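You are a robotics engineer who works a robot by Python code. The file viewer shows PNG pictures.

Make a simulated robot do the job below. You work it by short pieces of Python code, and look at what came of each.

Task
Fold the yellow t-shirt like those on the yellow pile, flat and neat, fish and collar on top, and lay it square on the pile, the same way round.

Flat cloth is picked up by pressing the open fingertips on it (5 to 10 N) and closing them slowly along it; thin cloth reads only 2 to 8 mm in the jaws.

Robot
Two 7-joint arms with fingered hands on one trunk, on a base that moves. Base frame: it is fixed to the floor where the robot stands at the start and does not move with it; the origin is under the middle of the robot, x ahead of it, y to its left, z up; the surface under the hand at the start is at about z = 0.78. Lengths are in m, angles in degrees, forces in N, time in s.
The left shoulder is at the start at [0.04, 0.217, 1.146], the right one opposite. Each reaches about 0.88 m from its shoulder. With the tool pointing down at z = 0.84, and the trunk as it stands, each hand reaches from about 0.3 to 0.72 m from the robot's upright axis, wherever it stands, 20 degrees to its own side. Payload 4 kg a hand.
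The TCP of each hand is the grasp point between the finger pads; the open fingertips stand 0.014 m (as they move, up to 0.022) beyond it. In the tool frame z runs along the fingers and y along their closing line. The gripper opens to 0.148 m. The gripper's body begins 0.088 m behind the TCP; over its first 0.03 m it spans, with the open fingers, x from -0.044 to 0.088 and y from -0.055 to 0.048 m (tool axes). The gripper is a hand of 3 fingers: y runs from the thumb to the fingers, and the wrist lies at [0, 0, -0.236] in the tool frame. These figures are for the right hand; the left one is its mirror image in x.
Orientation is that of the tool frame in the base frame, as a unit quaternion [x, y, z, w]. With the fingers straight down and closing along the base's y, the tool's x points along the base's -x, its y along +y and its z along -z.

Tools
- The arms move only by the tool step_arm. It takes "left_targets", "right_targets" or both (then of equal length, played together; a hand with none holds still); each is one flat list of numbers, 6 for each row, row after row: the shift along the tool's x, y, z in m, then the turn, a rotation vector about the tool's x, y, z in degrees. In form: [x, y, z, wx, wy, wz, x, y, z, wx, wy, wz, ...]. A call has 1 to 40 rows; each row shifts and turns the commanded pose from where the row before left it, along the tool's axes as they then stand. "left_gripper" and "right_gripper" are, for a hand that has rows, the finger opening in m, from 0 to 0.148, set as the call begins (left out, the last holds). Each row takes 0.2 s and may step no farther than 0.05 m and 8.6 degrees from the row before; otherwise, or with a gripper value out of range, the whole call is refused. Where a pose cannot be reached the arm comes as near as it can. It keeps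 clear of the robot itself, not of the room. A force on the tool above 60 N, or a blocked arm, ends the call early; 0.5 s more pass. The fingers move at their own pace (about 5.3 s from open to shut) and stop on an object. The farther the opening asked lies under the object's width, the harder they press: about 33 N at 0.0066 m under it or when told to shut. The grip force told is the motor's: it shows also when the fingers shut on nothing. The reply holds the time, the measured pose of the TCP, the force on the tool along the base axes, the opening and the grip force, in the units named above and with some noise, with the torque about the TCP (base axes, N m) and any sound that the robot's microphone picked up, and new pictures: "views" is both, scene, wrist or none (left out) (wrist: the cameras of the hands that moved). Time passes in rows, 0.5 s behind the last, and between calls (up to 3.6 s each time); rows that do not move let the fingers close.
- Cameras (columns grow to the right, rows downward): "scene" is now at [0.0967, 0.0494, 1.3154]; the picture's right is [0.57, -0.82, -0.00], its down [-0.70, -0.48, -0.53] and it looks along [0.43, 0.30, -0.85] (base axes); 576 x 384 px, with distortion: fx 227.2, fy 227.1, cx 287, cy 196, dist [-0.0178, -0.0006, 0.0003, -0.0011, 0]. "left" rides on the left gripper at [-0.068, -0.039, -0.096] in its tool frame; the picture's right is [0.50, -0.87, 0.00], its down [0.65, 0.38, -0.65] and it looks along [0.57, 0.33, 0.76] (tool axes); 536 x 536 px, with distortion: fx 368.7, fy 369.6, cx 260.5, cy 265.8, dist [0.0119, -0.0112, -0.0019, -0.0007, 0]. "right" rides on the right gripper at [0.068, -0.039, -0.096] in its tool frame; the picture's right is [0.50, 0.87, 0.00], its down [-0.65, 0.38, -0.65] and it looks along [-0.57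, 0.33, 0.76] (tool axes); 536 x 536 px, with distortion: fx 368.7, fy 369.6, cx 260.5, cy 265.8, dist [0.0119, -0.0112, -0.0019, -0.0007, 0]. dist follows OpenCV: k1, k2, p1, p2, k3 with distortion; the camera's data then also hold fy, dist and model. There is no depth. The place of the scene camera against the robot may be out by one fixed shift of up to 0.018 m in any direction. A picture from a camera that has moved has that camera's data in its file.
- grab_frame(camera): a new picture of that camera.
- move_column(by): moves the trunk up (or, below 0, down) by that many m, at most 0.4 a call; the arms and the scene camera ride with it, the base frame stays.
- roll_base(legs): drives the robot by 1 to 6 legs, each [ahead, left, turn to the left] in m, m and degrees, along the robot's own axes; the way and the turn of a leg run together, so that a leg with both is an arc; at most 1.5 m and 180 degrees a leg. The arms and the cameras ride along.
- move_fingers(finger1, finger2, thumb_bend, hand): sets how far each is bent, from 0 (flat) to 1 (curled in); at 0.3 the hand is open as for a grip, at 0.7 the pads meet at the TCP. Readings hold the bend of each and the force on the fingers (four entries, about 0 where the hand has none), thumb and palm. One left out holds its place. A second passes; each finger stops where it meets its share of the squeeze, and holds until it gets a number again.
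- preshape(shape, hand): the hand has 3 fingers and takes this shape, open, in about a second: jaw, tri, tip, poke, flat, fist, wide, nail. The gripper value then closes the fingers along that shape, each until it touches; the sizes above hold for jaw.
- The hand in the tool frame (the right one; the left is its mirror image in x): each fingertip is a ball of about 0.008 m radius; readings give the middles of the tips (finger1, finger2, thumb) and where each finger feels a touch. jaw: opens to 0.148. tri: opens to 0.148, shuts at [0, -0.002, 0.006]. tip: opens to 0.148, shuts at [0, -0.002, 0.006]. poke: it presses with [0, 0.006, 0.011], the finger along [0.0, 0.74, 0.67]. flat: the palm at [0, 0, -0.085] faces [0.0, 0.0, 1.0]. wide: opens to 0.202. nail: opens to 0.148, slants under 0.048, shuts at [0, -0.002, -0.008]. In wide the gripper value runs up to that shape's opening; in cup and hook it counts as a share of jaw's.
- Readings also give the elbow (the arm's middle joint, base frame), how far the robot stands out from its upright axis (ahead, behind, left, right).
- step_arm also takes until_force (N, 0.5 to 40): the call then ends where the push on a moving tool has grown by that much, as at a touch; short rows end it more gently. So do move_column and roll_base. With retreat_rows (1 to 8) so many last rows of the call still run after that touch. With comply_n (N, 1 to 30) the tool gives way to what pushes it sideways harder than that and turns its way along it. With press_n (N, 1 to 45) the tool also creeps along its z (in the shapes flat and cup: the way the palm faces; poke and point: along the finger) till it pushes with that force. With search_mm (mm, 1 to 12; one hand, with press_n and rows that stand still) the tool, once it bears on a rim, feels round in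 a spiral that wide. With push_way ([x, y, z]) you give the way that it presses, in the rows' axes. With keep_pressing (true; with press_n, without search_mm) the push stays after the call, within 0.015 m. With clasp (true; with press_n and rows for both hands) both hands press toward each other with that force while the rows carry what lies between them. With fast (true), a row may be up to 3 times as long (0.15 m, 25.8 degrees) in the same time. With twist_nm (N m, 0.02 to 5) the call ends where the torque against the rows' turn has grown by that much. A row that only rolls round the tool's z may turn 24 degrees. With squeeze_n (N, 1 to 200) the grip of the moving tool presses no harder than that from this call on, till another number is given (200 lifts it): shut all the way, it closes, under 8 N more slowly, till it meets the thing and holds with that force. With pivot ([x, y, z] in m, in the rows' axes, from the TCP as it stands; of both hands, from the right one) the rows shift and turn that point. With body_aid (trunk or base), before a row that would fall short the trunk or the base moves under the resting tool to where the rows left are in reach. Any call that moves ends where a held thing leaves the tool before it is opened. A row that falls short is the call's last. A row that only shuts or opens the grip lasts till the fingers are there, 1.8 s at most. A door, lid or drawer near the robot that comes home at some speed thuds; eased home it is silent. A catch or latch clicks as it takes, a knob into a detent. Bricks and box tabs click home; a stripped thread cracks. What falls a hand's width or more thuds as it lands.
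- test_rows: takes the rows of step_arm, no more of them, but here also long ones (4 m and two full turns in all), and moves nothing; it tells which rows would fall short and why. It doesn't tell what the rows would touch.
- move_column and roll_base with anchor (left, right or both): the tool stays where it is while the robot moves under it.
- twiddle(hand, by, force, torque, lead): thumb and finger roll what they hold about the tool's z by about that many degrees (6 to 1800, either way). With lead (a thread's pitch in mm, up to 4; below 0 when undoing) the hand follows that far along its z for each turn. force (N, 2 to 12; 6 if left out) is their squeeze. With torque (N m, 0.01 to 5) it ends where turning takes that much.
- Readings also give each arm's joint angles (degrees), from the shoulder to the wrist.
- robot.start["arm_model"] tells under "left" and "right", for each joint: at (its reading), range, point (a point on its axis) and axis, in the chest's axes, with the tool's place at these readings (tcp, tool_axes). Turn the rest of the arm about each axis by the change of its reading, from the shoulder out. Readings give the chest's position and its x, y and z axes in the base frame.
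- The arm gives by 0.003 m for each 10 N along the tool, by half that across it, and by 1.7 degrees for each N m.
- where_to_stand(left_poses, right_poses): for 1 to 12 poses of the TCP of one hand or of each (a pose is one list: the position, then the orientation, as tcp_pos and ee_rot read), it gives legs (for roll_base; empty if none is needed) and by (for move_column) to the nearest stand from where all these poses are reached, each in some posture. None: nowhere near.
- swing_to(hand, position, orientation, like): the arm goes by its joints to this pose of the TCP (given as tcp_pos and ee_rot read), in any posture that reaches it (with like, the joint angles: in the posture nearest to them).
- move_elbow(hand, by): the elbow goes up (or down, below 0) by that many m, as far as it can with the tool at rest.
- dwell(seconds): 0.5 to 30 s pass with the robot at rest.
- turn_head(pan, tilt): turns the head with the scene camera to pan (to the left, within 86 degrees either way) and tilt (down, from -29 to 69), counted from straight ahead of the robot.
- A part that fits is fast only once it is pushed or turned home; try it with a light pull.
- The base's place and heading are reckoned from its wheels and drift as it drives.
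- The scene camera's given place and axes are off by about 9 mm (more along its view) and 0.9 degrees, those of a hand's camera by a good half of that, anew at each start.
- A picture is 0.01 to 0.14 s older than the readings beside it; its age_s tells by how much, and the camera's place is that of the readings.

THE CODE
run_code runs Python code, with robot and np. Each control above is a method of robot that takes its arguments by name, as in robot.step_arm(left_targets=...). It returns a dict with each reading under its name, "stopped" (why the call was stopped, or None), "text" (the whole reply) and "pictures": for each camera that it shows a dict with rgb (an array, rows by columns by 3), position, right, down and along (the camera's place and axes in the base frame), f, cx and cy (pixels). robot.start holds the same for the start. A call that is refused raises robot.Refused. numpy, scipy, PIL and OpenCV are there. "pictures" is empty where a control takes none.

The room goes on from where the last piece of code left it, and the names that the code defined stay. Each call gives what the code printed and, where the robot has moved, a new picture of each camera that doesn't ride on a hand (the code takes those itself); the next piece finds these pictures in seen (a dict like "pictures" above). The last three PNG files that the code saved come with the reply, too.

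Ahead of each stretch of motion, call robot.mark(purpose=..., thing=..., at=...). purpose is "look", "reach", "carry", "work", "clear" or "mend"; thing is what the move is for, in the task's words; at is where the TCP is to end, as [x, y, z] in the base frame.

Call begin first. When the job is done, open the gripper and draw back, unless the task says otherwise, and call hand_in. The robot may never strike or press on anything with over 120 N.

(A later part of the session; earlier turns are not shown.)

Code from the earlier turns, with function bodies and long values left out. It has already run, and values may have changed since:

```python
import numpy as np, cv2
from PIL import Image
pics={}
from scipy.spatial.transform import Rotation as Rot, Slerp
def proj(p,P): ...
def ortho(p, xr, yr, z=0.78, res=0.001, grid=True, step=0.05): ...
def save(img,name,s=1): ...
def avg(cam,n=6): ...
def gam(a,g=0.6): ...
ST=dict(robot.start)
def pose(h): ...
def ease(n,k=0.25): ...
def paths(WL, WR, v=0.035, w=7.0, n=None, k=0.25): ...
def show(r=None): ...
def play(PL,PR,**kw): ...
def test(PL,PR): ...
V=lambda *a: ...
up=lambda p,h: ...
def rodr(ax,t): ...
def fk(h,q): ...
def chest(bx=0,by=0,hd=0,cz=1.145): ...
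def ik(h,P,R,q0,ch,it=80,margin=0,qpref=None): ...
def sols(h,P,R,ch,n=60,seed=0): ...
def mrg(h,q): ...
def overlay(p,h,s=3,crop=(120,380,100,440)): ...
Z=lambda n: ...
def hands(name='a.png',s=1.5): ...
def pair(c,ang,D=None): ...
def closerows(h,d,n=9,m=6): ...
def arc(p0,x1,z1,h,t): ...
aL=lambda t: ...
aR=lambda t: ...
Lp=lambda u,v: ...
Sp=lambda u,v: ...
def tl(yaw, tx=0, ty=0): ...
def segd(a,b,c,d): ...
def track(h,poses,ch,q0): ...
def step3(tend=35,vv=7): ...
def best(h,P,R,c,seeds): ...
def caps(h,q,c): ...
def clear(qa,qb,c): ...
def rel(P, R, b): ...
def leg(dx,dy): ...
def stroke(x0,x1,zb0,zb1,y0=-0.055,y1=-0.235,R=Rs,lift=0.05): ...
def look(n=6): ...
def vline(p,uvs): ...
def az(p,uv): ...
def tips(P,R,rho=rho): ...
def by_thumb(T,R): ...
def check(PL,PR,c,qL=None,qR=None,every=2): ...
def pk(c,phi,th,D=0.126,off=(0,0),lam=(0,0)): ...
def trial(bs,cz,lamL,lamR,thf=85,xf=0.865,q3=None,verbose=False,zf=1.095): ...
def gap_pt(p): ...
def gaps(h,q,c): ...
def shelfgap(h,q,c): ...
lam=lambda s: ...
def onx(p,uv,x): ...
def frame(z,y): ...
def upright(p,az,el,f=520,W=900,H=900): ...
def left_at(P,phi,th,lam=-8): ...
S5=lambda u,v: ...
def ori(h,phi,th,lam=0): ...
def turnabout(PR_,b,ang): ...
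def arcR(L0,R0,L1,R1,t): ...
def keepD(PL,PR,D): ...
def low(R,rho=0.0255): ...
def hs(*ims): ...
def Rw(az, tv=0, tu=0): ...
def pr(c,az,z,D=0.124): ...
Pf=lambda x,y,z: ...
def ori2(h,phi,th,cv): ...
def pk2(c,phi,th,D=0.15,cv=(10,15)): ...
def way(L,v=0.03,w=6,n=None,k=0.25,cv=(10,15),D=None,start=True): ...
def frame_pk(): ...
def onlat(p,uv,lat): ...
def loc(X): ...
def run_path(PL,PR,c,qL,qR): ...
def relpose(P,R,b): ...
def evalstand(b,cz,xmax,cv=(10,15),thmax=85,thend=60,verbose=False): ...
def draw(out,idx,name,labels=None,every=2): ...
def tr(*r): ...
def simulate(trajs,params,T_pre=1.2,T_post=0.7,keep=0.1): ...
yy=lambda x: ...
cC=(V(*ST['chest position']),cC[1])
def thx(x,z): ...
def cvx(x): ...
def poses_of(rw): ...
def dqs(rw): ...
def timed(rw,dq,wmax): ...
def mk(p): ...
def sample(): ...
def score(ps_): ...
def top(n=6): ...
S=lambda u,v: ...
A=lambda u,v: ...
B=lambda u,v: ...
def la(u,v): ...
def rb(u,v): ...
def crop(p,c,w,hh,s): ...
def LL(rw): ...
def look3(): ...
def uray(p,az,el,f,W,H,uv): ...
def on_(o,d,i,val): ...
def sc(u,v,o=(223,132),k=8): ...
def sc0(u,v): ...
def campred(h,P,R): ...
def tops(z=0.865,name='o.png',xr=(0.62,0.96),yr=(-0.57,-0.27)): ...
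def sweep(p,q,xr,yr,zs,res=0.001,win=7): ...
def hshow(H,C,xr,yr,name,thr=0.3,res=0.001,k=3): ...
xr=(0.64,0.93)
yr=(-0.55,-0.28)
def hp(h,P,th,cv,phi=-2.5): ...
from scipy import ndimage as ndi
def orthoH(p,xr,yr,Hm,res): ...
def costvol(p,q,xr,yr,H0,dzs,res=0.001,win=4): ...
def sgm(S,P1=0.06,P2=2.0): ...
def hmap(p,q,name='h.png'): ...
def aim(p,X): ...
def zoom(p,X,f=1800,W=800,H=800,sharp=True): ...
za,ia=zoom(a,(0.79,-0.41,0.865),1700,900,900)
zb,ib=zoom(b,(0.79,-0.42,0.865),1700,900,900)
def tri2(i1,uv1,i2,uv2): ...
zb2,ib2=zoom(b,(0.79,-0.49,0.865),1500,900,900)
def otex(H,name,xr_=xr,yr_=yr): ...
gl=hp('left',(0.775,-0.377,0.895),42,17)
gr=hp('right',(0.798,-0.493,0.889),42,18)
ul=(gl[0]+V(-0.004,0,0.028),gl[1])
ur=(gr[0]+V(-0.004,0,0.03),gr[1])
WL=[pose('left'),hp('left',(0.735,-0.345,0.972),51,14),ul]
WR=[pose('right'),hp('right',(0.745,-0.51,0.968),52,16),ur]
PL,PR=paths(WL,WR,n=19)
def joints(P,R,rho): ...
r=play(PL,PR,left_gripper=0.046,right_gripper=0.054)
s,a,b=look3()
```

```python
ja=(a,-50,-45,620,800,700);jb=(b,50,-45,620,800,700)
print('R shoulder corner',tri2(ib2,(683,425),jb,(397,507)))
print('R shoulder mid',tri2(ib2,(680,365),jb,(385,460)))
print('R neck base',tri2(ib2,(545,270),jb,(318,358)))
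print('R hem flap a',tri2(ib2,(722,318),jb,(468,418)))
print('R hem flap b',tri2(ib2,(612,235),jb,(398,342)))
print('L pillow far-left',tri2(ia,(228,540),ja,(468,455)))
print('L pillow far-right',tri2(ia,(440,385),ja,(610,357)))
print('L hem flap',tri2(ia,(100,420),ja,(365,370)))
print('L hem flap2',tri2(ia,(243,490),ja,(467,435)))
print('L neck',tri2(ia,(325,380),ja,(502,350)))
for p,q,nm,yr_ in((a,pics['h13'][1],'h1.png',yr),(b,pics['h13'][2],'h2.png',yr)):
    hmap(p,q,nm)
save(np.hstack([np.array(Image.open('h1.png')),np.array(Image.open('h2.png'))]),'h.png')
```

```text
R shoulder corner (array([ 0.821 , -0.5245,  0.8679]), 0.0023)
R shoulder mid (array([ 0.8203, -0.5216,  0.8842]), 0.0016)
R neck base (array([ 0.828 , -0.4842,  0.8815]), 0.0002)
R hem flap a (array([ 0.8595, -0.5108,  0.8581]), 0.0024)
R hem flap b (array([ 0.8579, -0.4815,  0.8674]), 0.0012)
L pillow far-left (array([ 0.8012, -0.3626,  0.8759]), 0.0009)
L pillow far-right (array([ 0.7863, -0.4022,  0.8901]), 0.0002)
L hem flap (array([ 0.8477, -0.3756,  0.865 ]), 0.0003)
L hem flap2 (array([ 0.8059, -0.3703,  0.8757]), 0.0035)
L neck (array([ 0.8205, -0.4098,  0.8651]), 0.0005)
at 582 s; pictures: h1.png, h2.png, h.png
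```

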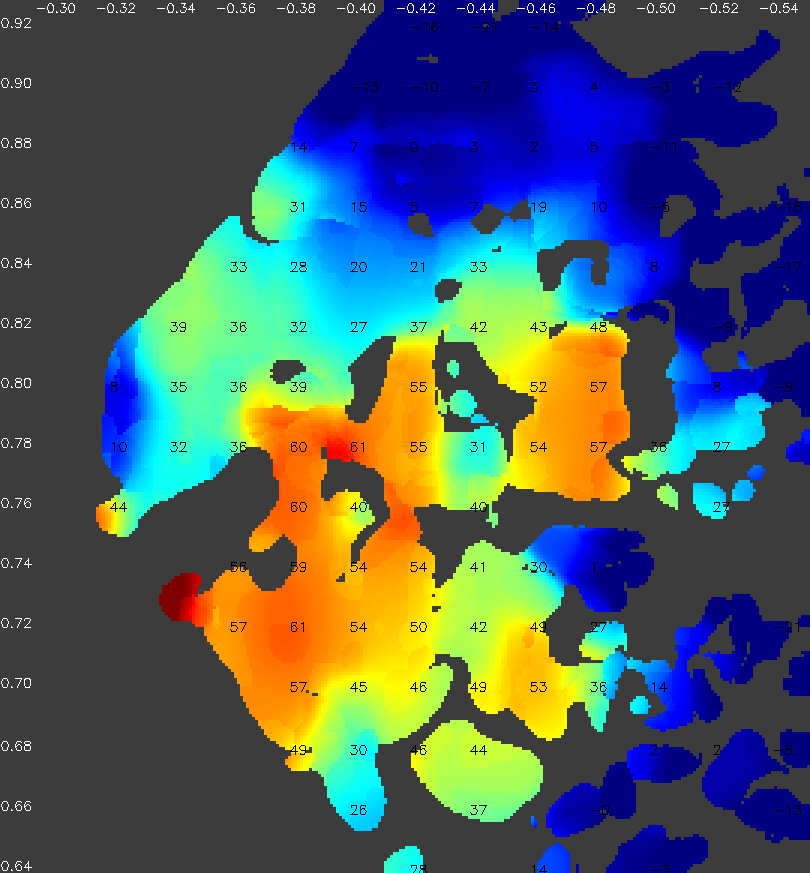

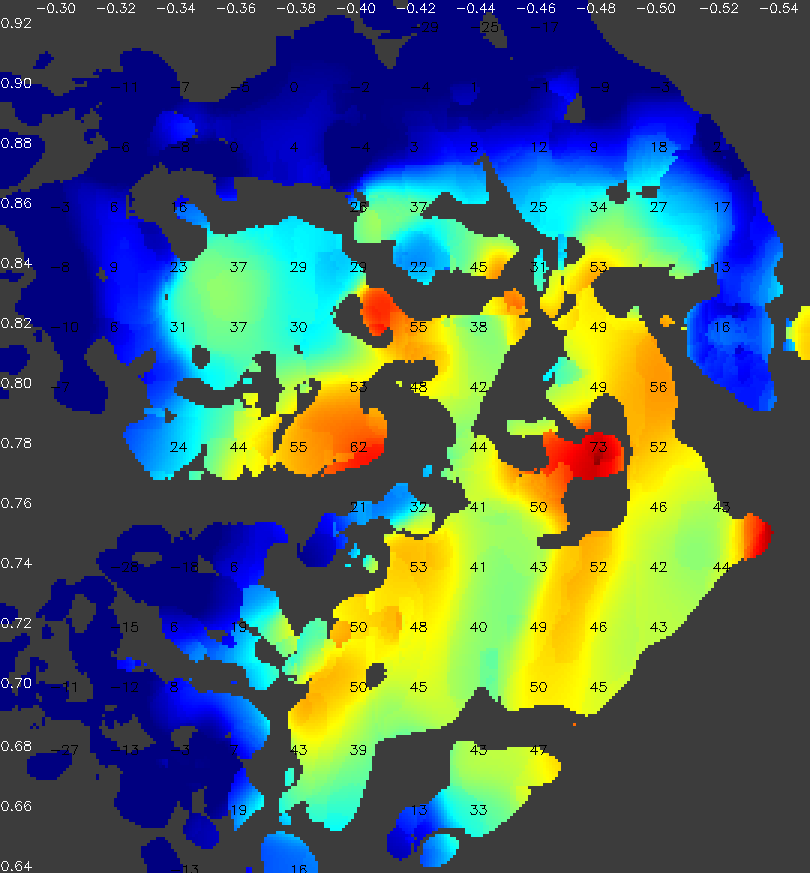

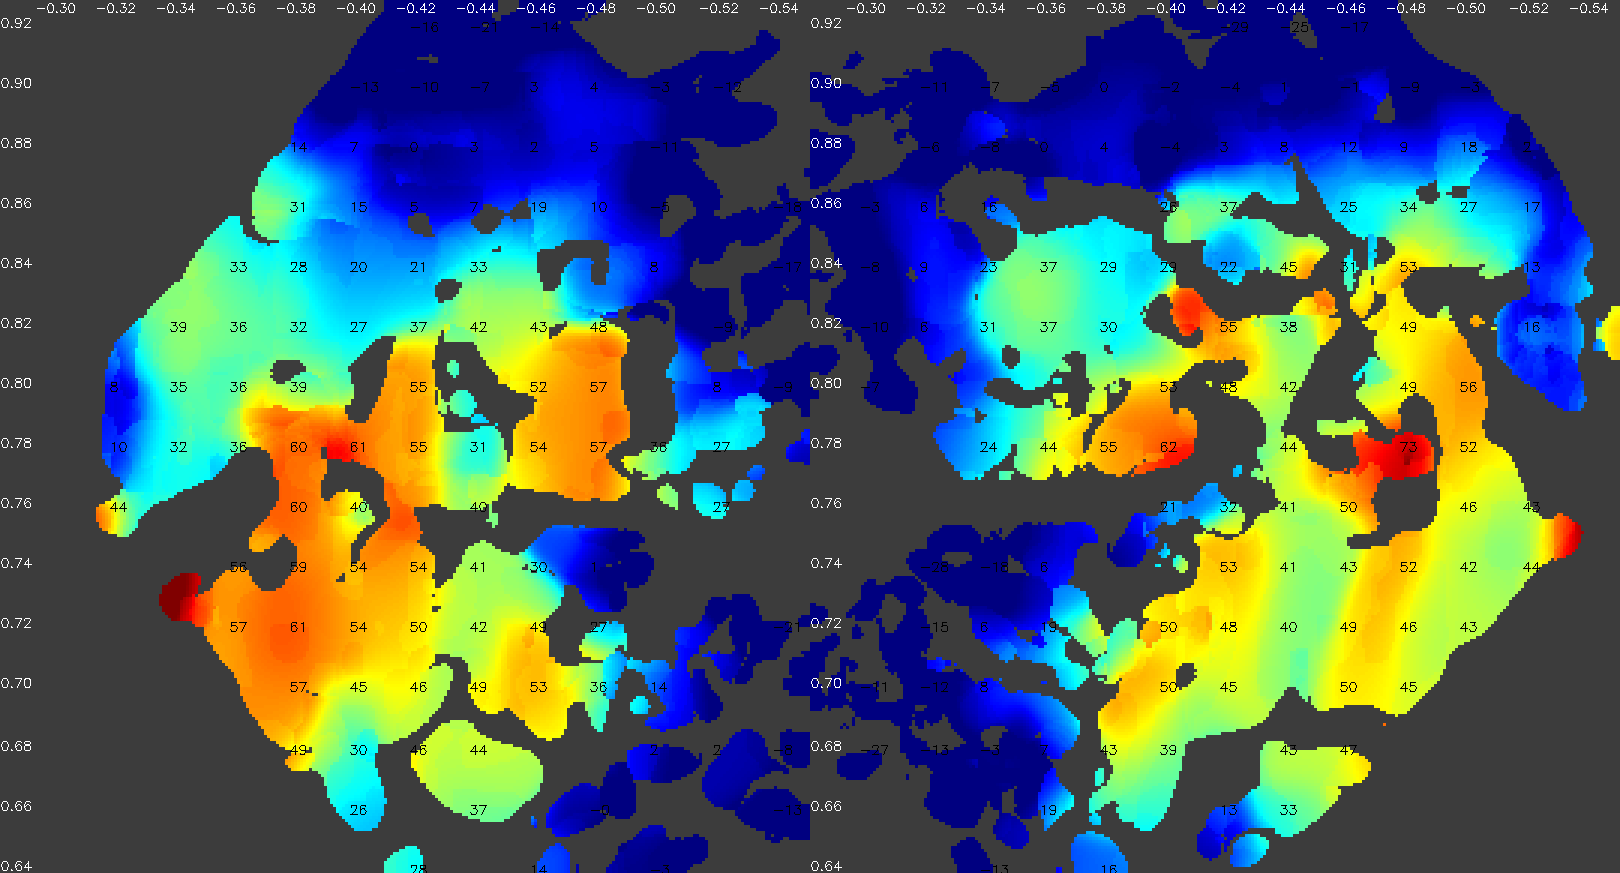

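```python
def rolled(g,deg): return (g[0],g[1]*Rot.from_euler('z',deg,degrees=True))
gl=rolled(hp('left',(0.776,-0.376,0.8955),42,17),7);gr=rolled(hp('right',(0.803,-0.506,0.890),42,18),-8)
print(tips(*gl,0.031).round(3).tolist());print(tips(*gr,0.034).round(3).tolist())
tl_,tr_=tips(*gl,0.031),tips(*gr,0.034)
assert abs(tl_[0,2]-tl_[1,2])<0.008 and abs(tr_[0,2]-tr_[1,2])<0.008
WL=[pose('left'),(gl[0]+V(-0.001,0,0.016),gl[1]),gl];WR=[pose('right'),(gr[0]+V(-0.002,0,0.02),gr[1]),gr]
PL,PR=paths(WL,WR,n=6)
test(PL,PR); check(PL,PR,cC,None,None,9)
robot.mark(purpose='mend',thing='yellow t-shirt',at=[0.79,-0.44,0.893])
r=play(PL,PR); show(r)
a,b=hands('a.png',1.3)
```

```text
[[0.76, -0.401, 0.884], [0.778, -0.351, 0.877], [0.802, -0.382, 0.913]]
[[0.803, -0.534, 0.87], [0.787, -0.478, 0.878], [0.831, -0.501, 0.909]]
every row is in reach
0 [ 0.784 -0.436  0.921] e 0.000 0.000 shelf 0.068 0.039 arm 0.042 [  97    7  -81   54   90  -73 -114] [  96   17  -79   43 -112   68   -4]
5 [ 0.79  -0.441  0.893] e 0.000 0.000 shelf 0.093 0.068 arm 0.052 [  95    7  -82   54   88  -70 -121] [  94   17  -79   40 -110   65  -14]
stopped: None t 584.0
left [0.7759, -0.3761, 0.8961] z-axis [ 0.63 -0.32 -0.71] F [-0.4, -1.0, 1.7] open 0.0471 grip 0.1 q [95.5, 8.0, -81.5, 56.0, 88.0, -71.5, -119.1] elb [0.436, -0.098, 1.017]
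right [0.8034, -0.5066, 0.8901] z-axis [ 0.65  0.28 -0.71] F [0.0, 0.2, 0.4] open 0.0525 grip 0.1 q [94.6, 18.2, -79.4, 43.1, -110.5, 66.2, -11.8] elb [0.378, -0.635, 1.011]
base [0.0134, -0.2952, -5.3] chest [0.0183, -0.2989, 0.9762]
   left joints allow a turn about the tool's z of : [50.0, -290.0]
   right joints allow a turn about the tool's z of : [190.0, -160.0]
at 584 s; pictures: scene, a.png
```

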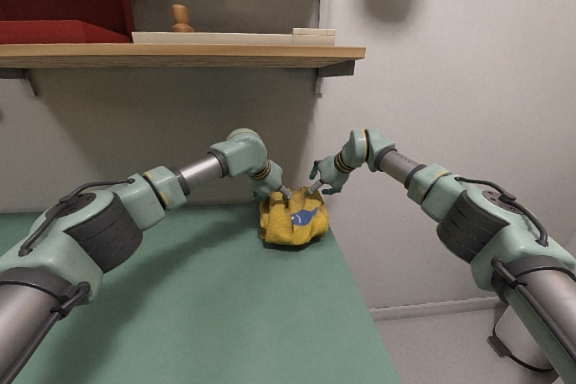

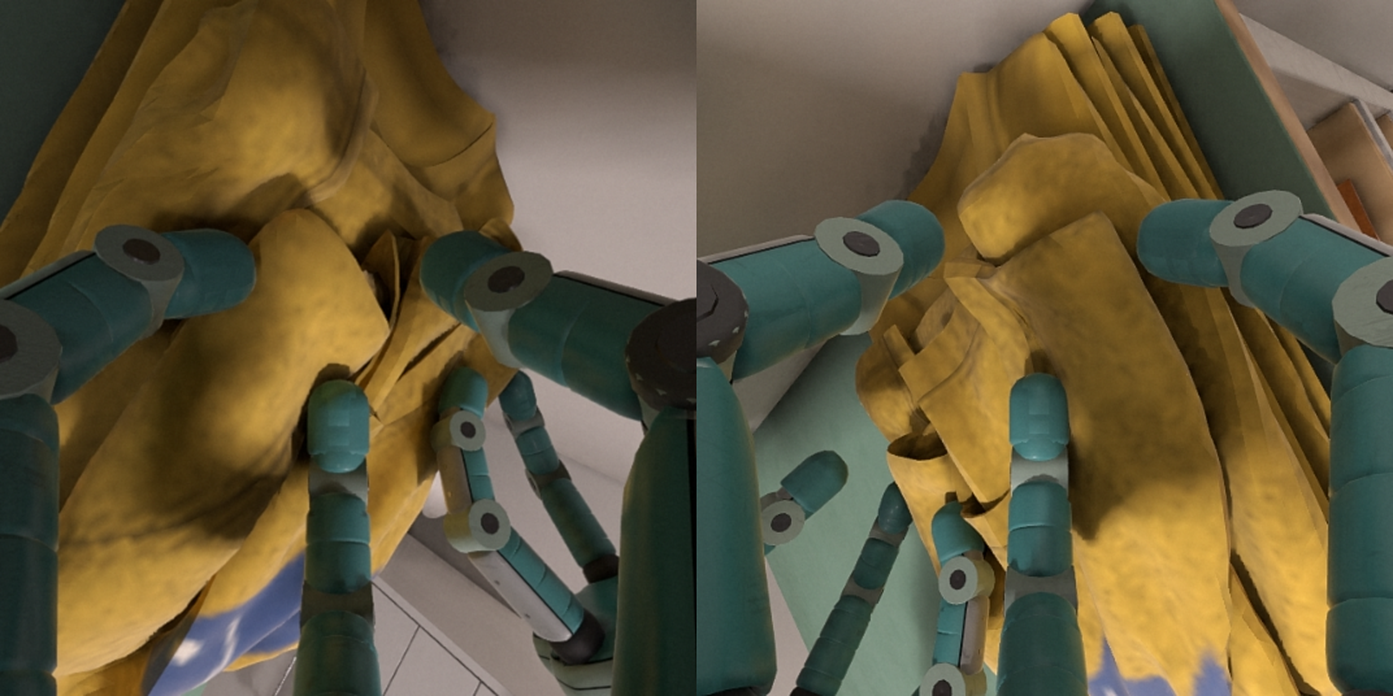

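```python
WL=[pose('left'),(gl[0]+V(-0.002,0,-0.011),gl[1])];WR=[pose('right'),(gr[0]+V(-0.002,0,-0.014),gr[1])]
PL,PR=paths(WL,WR,n=5,k=0.1);PL+= [PL[-1]]*7;PR+=[PR[-1]]*7
r=play(PL,PR,left_gripper=0.0,right_gripper=0.0); show(r)
for h in('left','right'): print(h,ST[h+'_bend'],ST[h+'_fingertips'],ST[h+'_finger forces'])
a,b=hands('a.png',1.3)
```

```text
stopped: None t 586.9
left [0.7737, -0.3762, 0.8841] z-axis [ 0.63 -0.32 -0.71] F [-1.0, -1.0, 2.1] open 0.0 grip 32.9 q [94.5, 8.5, -81.9, 57.6, 86.5, -70.8, -117.9] elb [0.437, -0.094, 1.01]
right [0.8001, -0.5057, 0.8757] z-axis [ 0.65  0.28 -0.71] F [0.2, -0.2, 0.8] open 0.0 grip 33.1 q [93.0, 19.8, -79.7, 47.0, -111.8, 64.2, -8.7] elb [0.375, -0.645, 1.001]
base [0.0134, -0.2952, -5.3] chest [0.0182, -0.2988, 0.9762]
   left_mean force : [-0.97, -1.12, 2.19]
   right_mean force : [0.33, -0.29, 0.74]
   left joints allow a turn about the tool's z of : [50.0, -290.0]
   right joints allow a turn about the tool's z of : [190.0, -160.0]
left [0.69, 0.72, 0.7] [[-0.0069, 0.007, 0.0083], [0.0072, -0.0031, 0.0053], [0.0007, -0.0067, 0.0063]] [0.0, 0.0, 0.1, 0.0, 0.1, 0.0]
right [0.67, 0.7, 0.7] [[0.0098, 0.0058, 0.0074], [-0.0052, 0.0027, 0.0081], [-0.0003, -0.0051, 0.007]] [0.1, 0.0, 0.0, 0.1, 0.0, 0.0]
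at 587 s; pictures: scene, a.png
```

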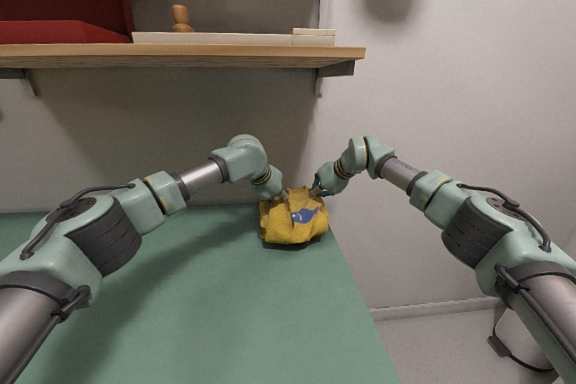

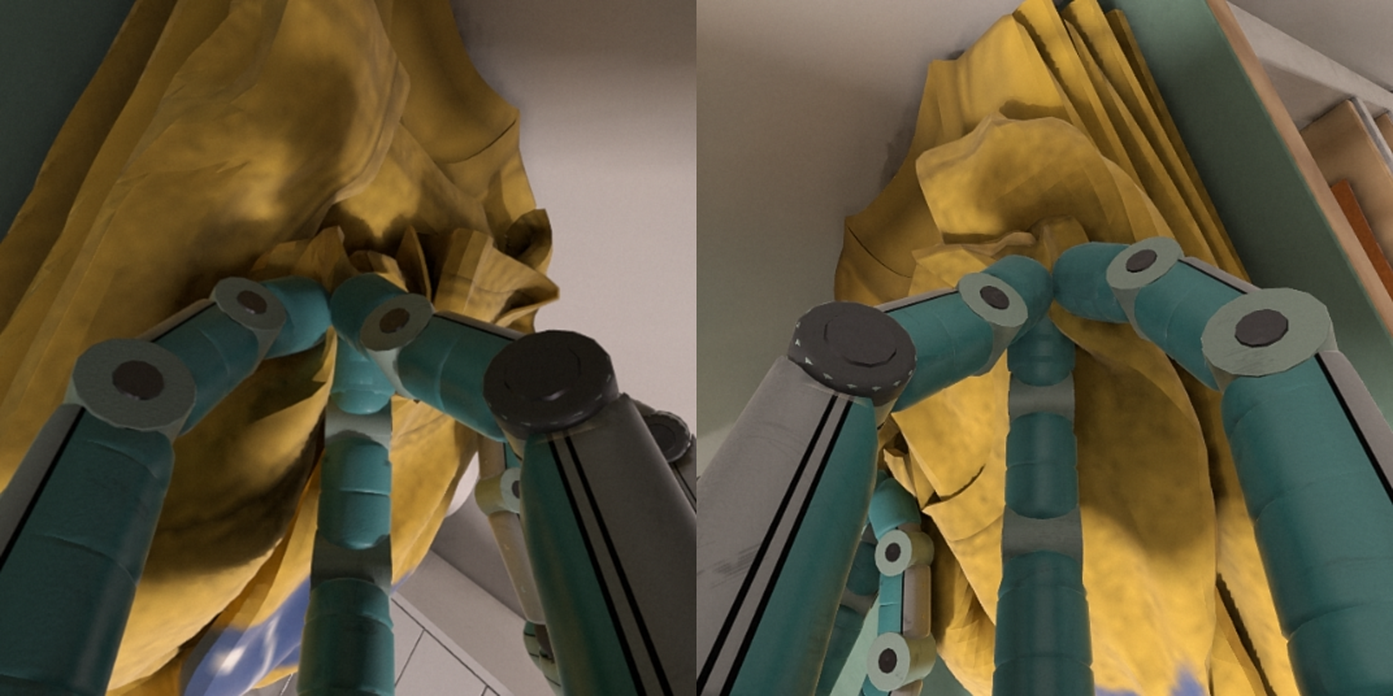

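```python
l0,r0=pose('left'),pose('right')
WL=[l0,(l0[0]+V(-0.006,0.004,0.028),l0[1])];WR=[r0,(r0[0]+V(-0.008,0,0.032),r0[1])]
PL,PR=paths(WL,WR,n=4)
r=play(PL,PR); show(r)
a,b=hands('a.png',1.3)
```

```text
stopped: None t 592.5
left [0.7684, -0.3722, 0.9117] z-axis [ 0.62 -0.32 -0.71] F [-0.8, -1.2, 1.1] open 0.0 grip 33.2 q [96.8, 9.2, -80.9, 58.6, 89.0, -73.9, -117.2] elb [0.435, -0.09, 1.025]
right [0.7923, -0.5056, 0.9073] z-axis [ 0.65  0.28 -0.71] F [-0.1, -0.3, 0.1] open 0.0 grip 33.3 q [96.1, 20.7, -80.2, 49.0, -111.8, 67.2, -8.0] elb [0.372, -0.65, 1.019]
base [0.0134, -0.2952, -5.3] chest [0.0182, -0.2989, 0.9762]
   left joints allow a turn about the tool's z of : [50.0, -290.0]
   right joints allow a turn about the tool's z of : [190.0, -160.0]
at 593 s; pictures: scene, a.png
```

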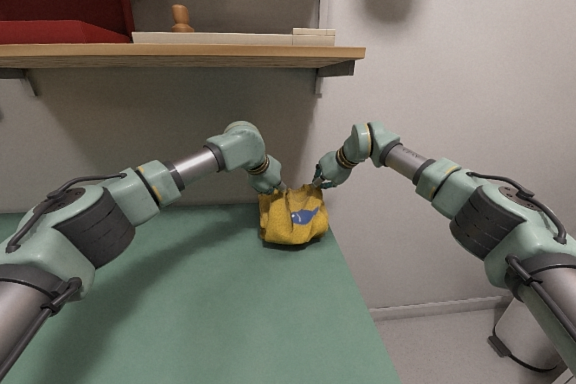

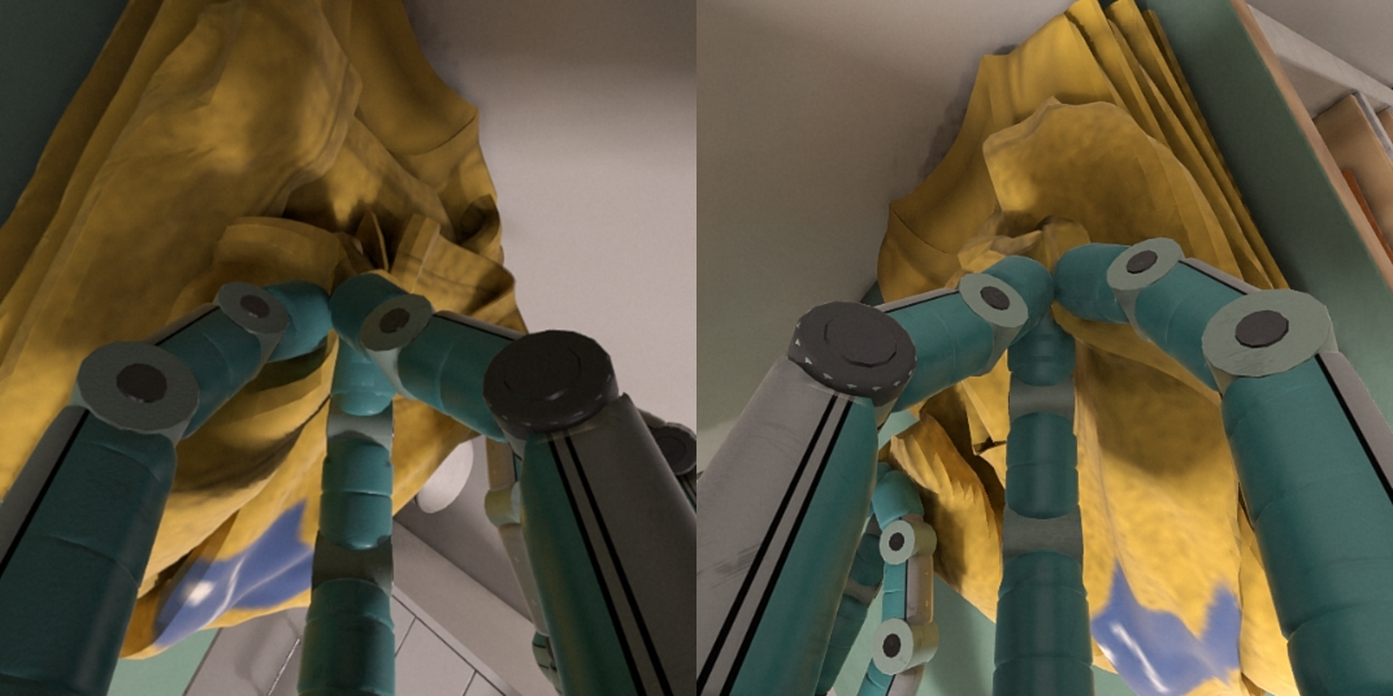

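```python
WL=[pose('left'),rolled(hp('left',(0.735,-0.345,0.968),50,15),5),hp('left',(0.672,-0.295,1.03),50,10)]
WR=[pose('right'),rolled(hp('right',(0.752,-0.505,0.968),51,16),-6),hp('right',(0.675,-0.505,1.035),50,12)]
PL,PR=paths(WL,WR,v=0.016)
print(len(PL));test(PL,PR); qL,qR=check(PL,PR,cC,None,None,2)
```

```text
14
every row is in reach
0 [ 0.778 -0.438  0.914] e 0.000 0.000 shelf 0.076 0.050 arm 0.057 [  96    9  -81   58   88  -73 -118] [  95   20  -80   48 -112   66   -8]
2 [ 0.768 -0.434  0.932] e 0.000 0.000 shelf 0.070 0.043 arm 0.062 [  98   12  -82   64   87  -74 -113] [  96   23  -81   56 -115   66   -1]
4 [ 0.753 -0.428  0.956] e 0.000 0.000 shelf 0.069 0.042 arm 0.072 [ 100   15  -83   73   84  -76 -106] [  98   28  -81   67 -120   65    8]
6 [ 0.735 -0.422  0.978] e 0.000 0.000 shelf 0.069 0.046 arm 0.082 [102  18 -83  79  84 -80 -99] [ 100   30  -82   74 -124   67   15]
8 [ 0.715 -0.415  0.999] e 0.000 0.000 shelf 0.070 0.052 arm 0.094 [105  20 -84  83  87 -84 -94] [ 104   32  -83   79 -126   71   19]
10 [ 0.694 -0.407  1.018] e 0.000 0.000 shelf 0.079 0.060 arm 0.107 [108  22 -84  88  90 -88 -89] [ 107   34  -83   84 -127   76   23]
12 [ 0.678 -0.402  1.03 ] e 0.000 0.000 shelf 0.080 0.059 arm 0.117 [110  24 -85  91  93 -91 -85] [ 109   35  -83   87 -128   79   26]
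13 [ 0.674 -0.4    1.032] e 0.000 0.000 shelf 0.078 0.060 arm 0.119 [111  24 -85  92  93 -91 -84] [ 109   35  -83   88 -128   79   27]
at 597 s; pictures: scene
```

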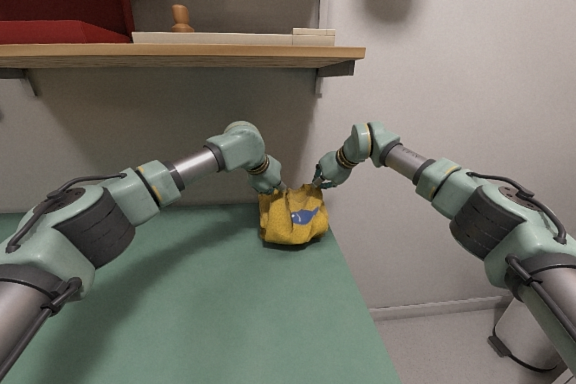

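```python
robot.mark(purpose='mend',thing='yellow t-shirt',at=[0.674,-0.40,1.032])
r=play(PL,PR); show(r)
s=avg('scene',5); im,o=crop(s,(0.7,-0.4,0.92),140,140,6); save(im,'s.png'); print(o)
a,b=hands('a.png',1.3)
```

```text
stopped: None t 600.4
left [0.6711, -0.2952, 1.0296] z-axis [ 0.75 -0.2  -0.63] F [-0.8, -1.7, 1.3] open 0.0 grip 33.1 q [112.9, 24.6, -86.1, 92.8, 94.3, -91.0, -82.9] elb [0.399, 0.009, 1.113]
right [0.6746, -0.5044, 1.0358] z-axis [ 0.76  0.18 -0.63] F [0.6, 0.7, 0.6] open 0.0 grip 33.4 q [110.2, 35.8, -82.8, 89.3, -128.1, 80.4, 27.0] elb [0.307, -0.733, 1.089]
base [0.0134, -0.2952, -5.3] chest [0.0175, -0.2987, 0.9765]
   left joints allow a turn about the tool's z of : [80.0, -250.0]
   right joints allow a turn about the tool's z of : [170.0, -210.0]
(218, 126)
at 601 s; pictures: scene, s.png, a.png
```

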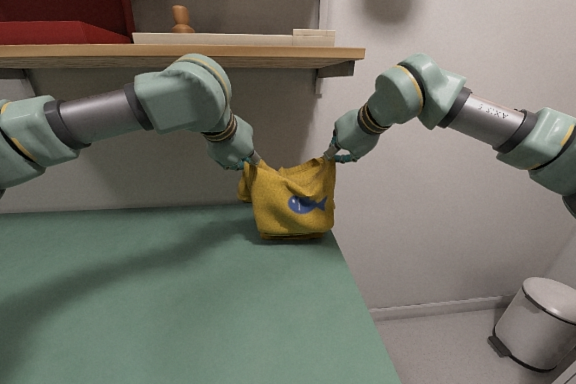

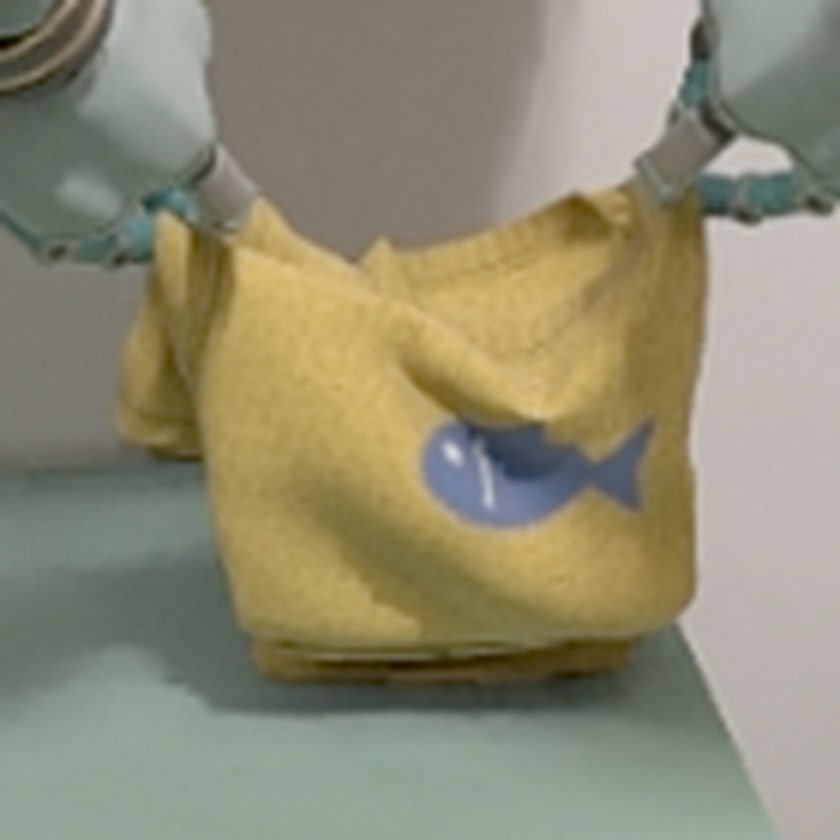

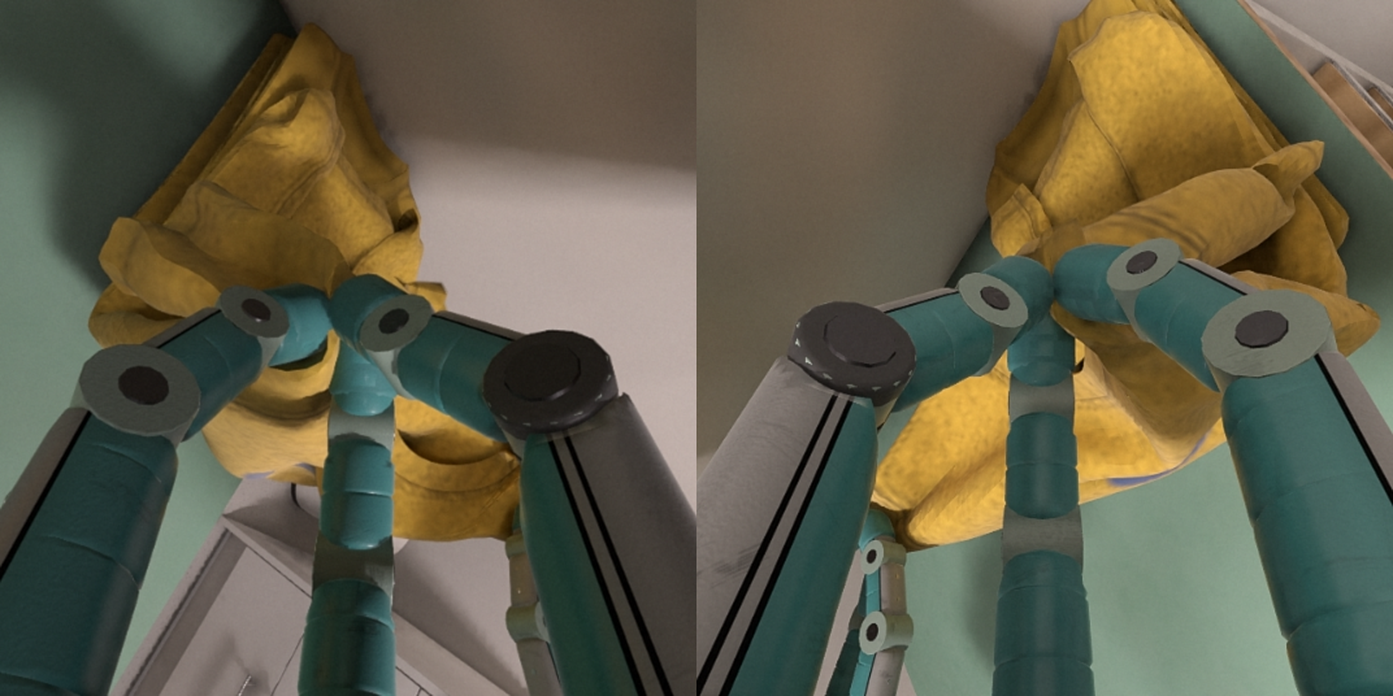

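```python
WL=[pose('left'),hp('left',(0.575,-0.275,1.022),42,10),hp('left',(0.485,-0.268,0.935),30,10),hp('left',(0.452,-0.268,0.86),22,10),hp('left',(0.445,-0.268,0.812),20,10)]
WR=[pose('right'),hp('right',(0.575,-0.500,1.026),42,12),hp('right',(0.482,-0.498,0.937),30,12),hp('right',(0.445,-0.497,0.86),22,12),hp('right',(0.438,-0.497,0.812),20,12)]
PL,PR=paths(WL,WR,v=0.022)
print(len(PL));test(PL,PR); qL,qR=check(PL,PR,cC,None,None,3)
```

```text
20
every row is in reach
0 [ 0.665 -0.399  1.033] e 0.000 0.000 shelf 0.081 0.064 arm 0.120 [112  25 -86  93  95 -91 -83] [ 110   36  -83   90 -128   81   27]
3 [ 0.622 -0.392  1.03 ] e 0.000 0.000 shelf 0.099 0.089 arm 0.128 [116  28 -87 101 102 -94 -77] [ 112   39  -83   97 -126   86   30]
6 [ 0.563 -0.387  1.02 ] e 0.000 0.000 shelf 0.136 0.131 arm 0.135 [120  31 -89 109 111 -97 -70] [ 115   42  -83  107 -123   93   33]
9 [ 0.512 -0.384  0.976] e 0.000 0.000 shelf 0.192 0.186 arm 0.139 [120  32 -91 118 115 -96 -62] [ 113   46  -83  117 -121   96   38]
12 [ 0.474 -0.383  0.92 ] e 0.000 0.000 shelf 0.227 0.221 arm 0.139 [117  33 -93 126 115 -94 -56] [ 109   49  -84  125 -121   96   44]
15 [ 0.449 -0.383  0.861] e 0.000 0.000 shelf 0.233 0.246 arm 0.138 [112  32 -96 129 112 -92 -53] [ 103   50  -86  129 -121   94   48]
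18 [ 0.442 -0.382  0.819] e 0.000 0.000 shelf 0.243 0.267 arm 0.138 [107  32 -98 131 106 -91 -51] [  98   51  -88  131 -125   92   50]
19 [ 0.442 -0.382  0.812] e 0.000 0.000 shelf 0.245 0.270 arm 0.138 [106  32 -98 131 105 -90 -50] [  97   51  -89  131 -126   91   51]
at 605 s; pictures: scene
```

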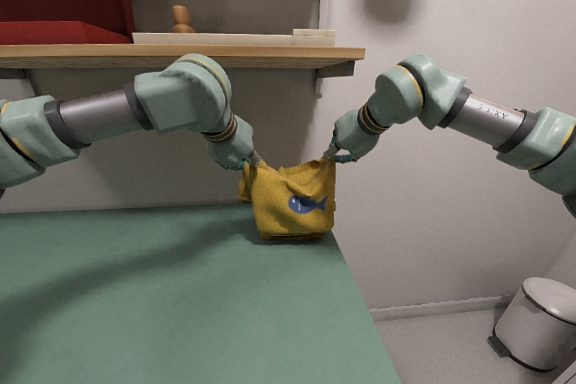

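```python
PL,PR=paths(WL[:4],WR[:4],v=0.022)
robot.mark(purpose='mend',thing='yellow t-shirt',at=[0.442,-0.382,0.812])
r=play(PL,PR); show(r)
s=avg('scene',5); im,o=crop(s,(0.62,-0.4,0.83),180,180,5); save(im,'s.png'); print(o)
a,b=hands('a.png',1.3)
```

```text
stopped: None t 610.1
left [0.4516, -0.2681, 0.8606] z-axis [ 0.36 -0.2  -0.91] F [0.4, -0.8, 0.7] open 0.0 grip 33.3 q [113.1, 32.3, -95.5, 130.0, 112.8, -91.3, -52.4] elb [0.386, 0.056, 1.101]
right [0.4451, -0.4971, 0.8609] z-axis [ 0.37  0.19 -0.91] F [0.6, 0.0, 0.2] open 0.0 grip 32.9 q [104.2, 50.3, -85.8, 129.9, -120.7, 94.8, 48.3] elb [0.256, -0.801, 1.041]
base [0.0134, -0.2952, -5.3] chest [0.0166, -0.2987, 0.9753]
   left joints allow a turn about the tool's z of : [160.0, -250.0]
   right joints allow a turn about the tool's z of : [160.0, -230.0]
(202, 150)
at 611 s; pictures: scene, s.png, a.png
```

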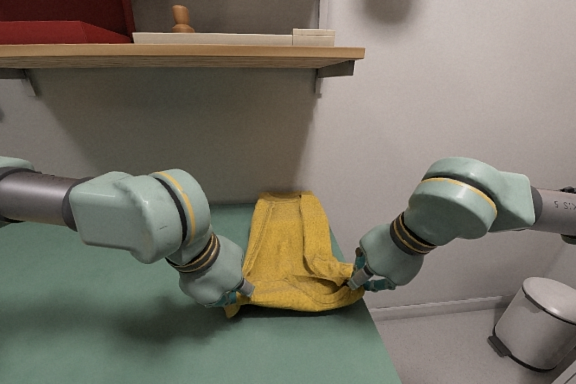

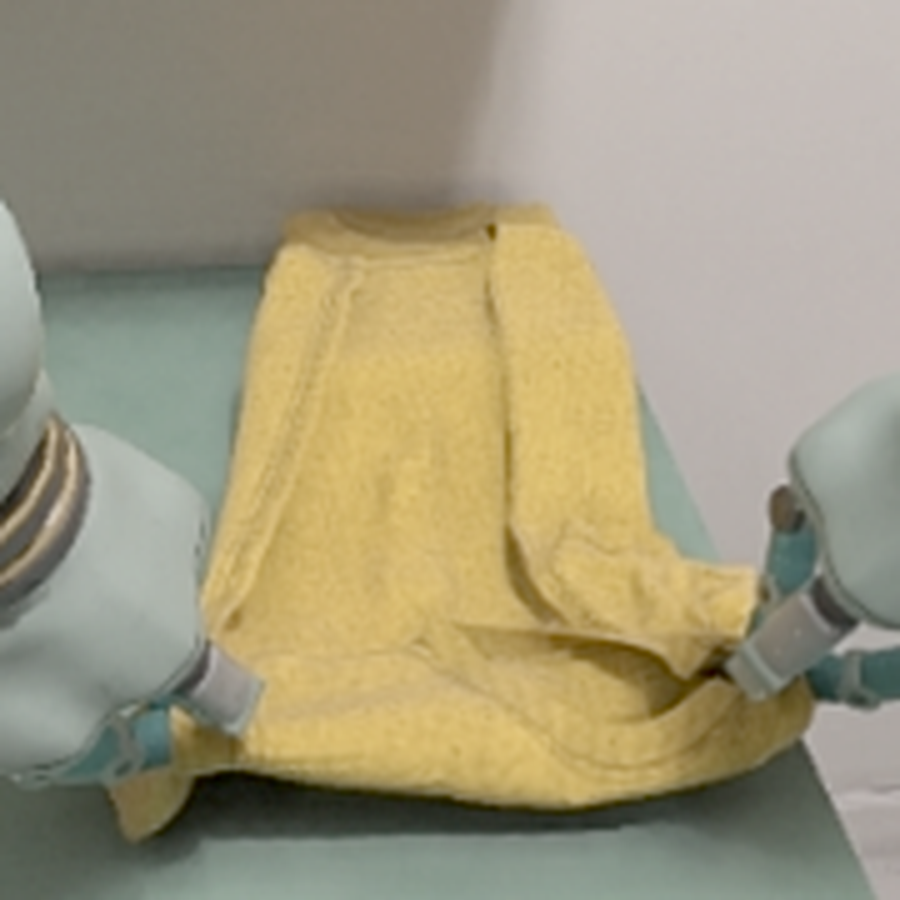

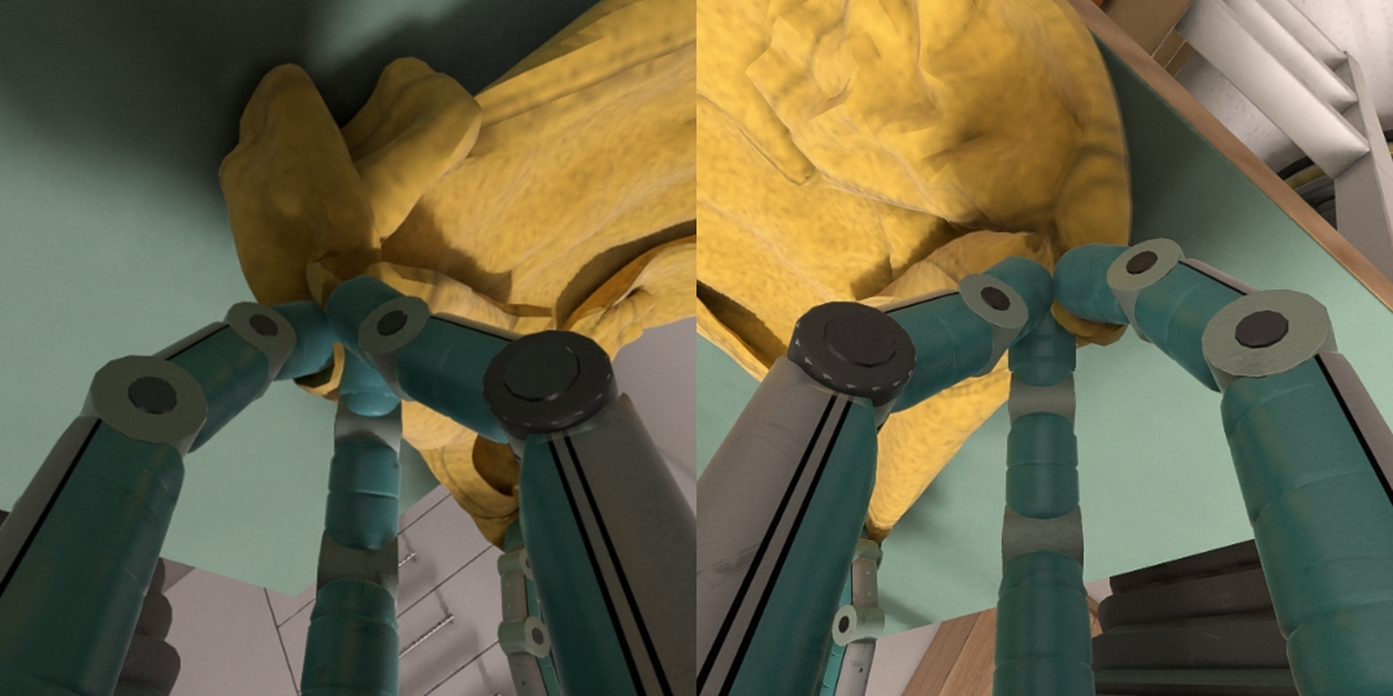

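```python
o1=gam(ortho(s,(0.38,0.95),(-0.60,-0.20),z=0.845,res=0.0007,step=0.05))
o2=gam(ortho(s,(0.38,0.95),(-0.60,-0.20),z=0.80,res=0.0007,step=0.05))
save(np.hstack([o1,o2]),'o.png')
save(np.hstack([gam(upright(a,-35,-55,f=450,W=700,H=700)),gam(upright(b,35,-55,f=450,W=700,H=700))]),'u.png')
```

```text
at 611 s; pictures: o.png, u.png
```

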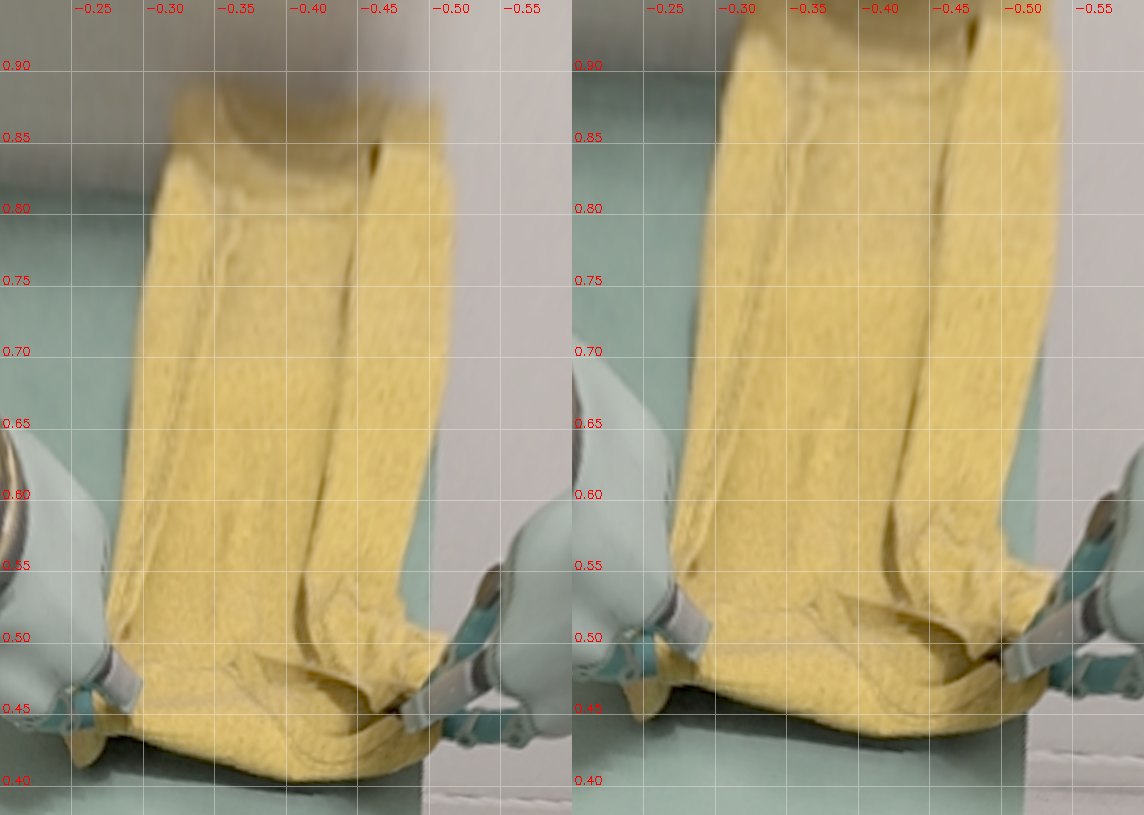

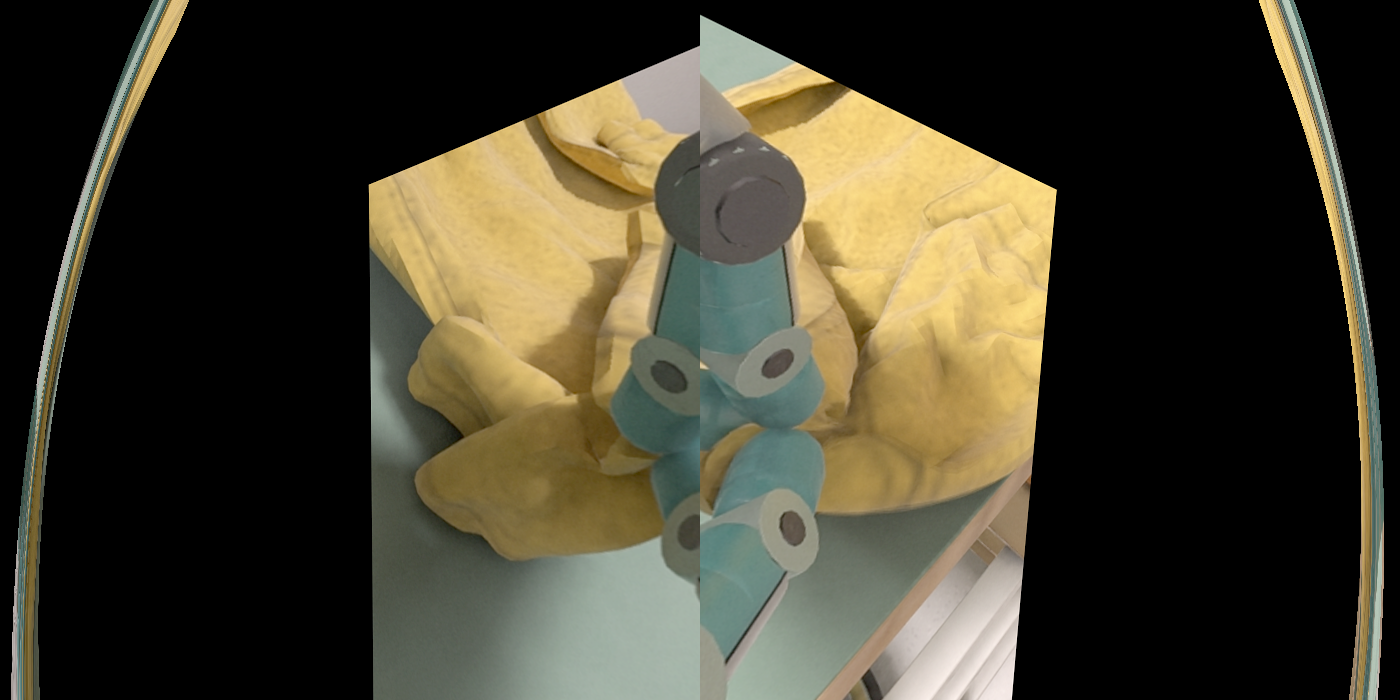

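```python
WL=[pose('left'),hp('left',(0.452,-0.268,0.815),22,8)];WR=[pose('right'),hp('right',(0.436,-0.492,0.815),22,8)]
PL,PR=paths(WL,WR,n=4)
r=play(PL,PR)
robot.mark(purpose='clear',thing='yellow t-shirt',at=[0.444,-0.38,0.87])
l0,r0=pose('left'),pose('right')
PL=[l0]*5+[(l0[0]+V(0,0,d),l0[1]) for d in(0.004,0.012,0.022,0.034,0.045)]
PR=[r0]*5+[(r0[0]+V(0,0,d),r0[1]) for d in(0.004,0.012,0.022,0.034,0.045)]
r=play(PL,PR,left_gripper=0.05,right_gripper=0.05); show(r)
s=avg('scene',5); im,o=crop(s,(0.58,-0.4,0.81),190,180,4); save(im,'s.png'); print(o)
a,b=hands('a.png',1.2)
```

```text
stopped: None t 619.6
left [0.4519, -0.268, 0.8597] z-axis [ 0.37 -0.15 -0.92] F [-0.6, -0.6, 0.7] open 0.0525 grip 0.0 q [114.6, 30.4, -97.1, 129.2, 113.9, -92.5, -51.1] elb [0.387, 0.045, 1.11]
right [0.4358, -0.4921, 0.8597] z-axis [ 0.37  0.12 -0.92] F [0.0, -0.7, 0.1] open 0.0502 grip 0.1 q [106.9, 47.2, -88.3, 131.8, -122.9, 98.6, 51.6] elb [0.267, -0.787, 1.056]
base [0.0134, -0.2952, -5.3] chest [0.0165, -0.2986, 0.9757]
   left joints allow a turn about the tool's z of : [160.0, -250.0]
   right joints allow a turn about the tool's z of : [150.0, -240.0]
(200, 167)
at 620 s; pictures: scene, s.png, a.png
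```

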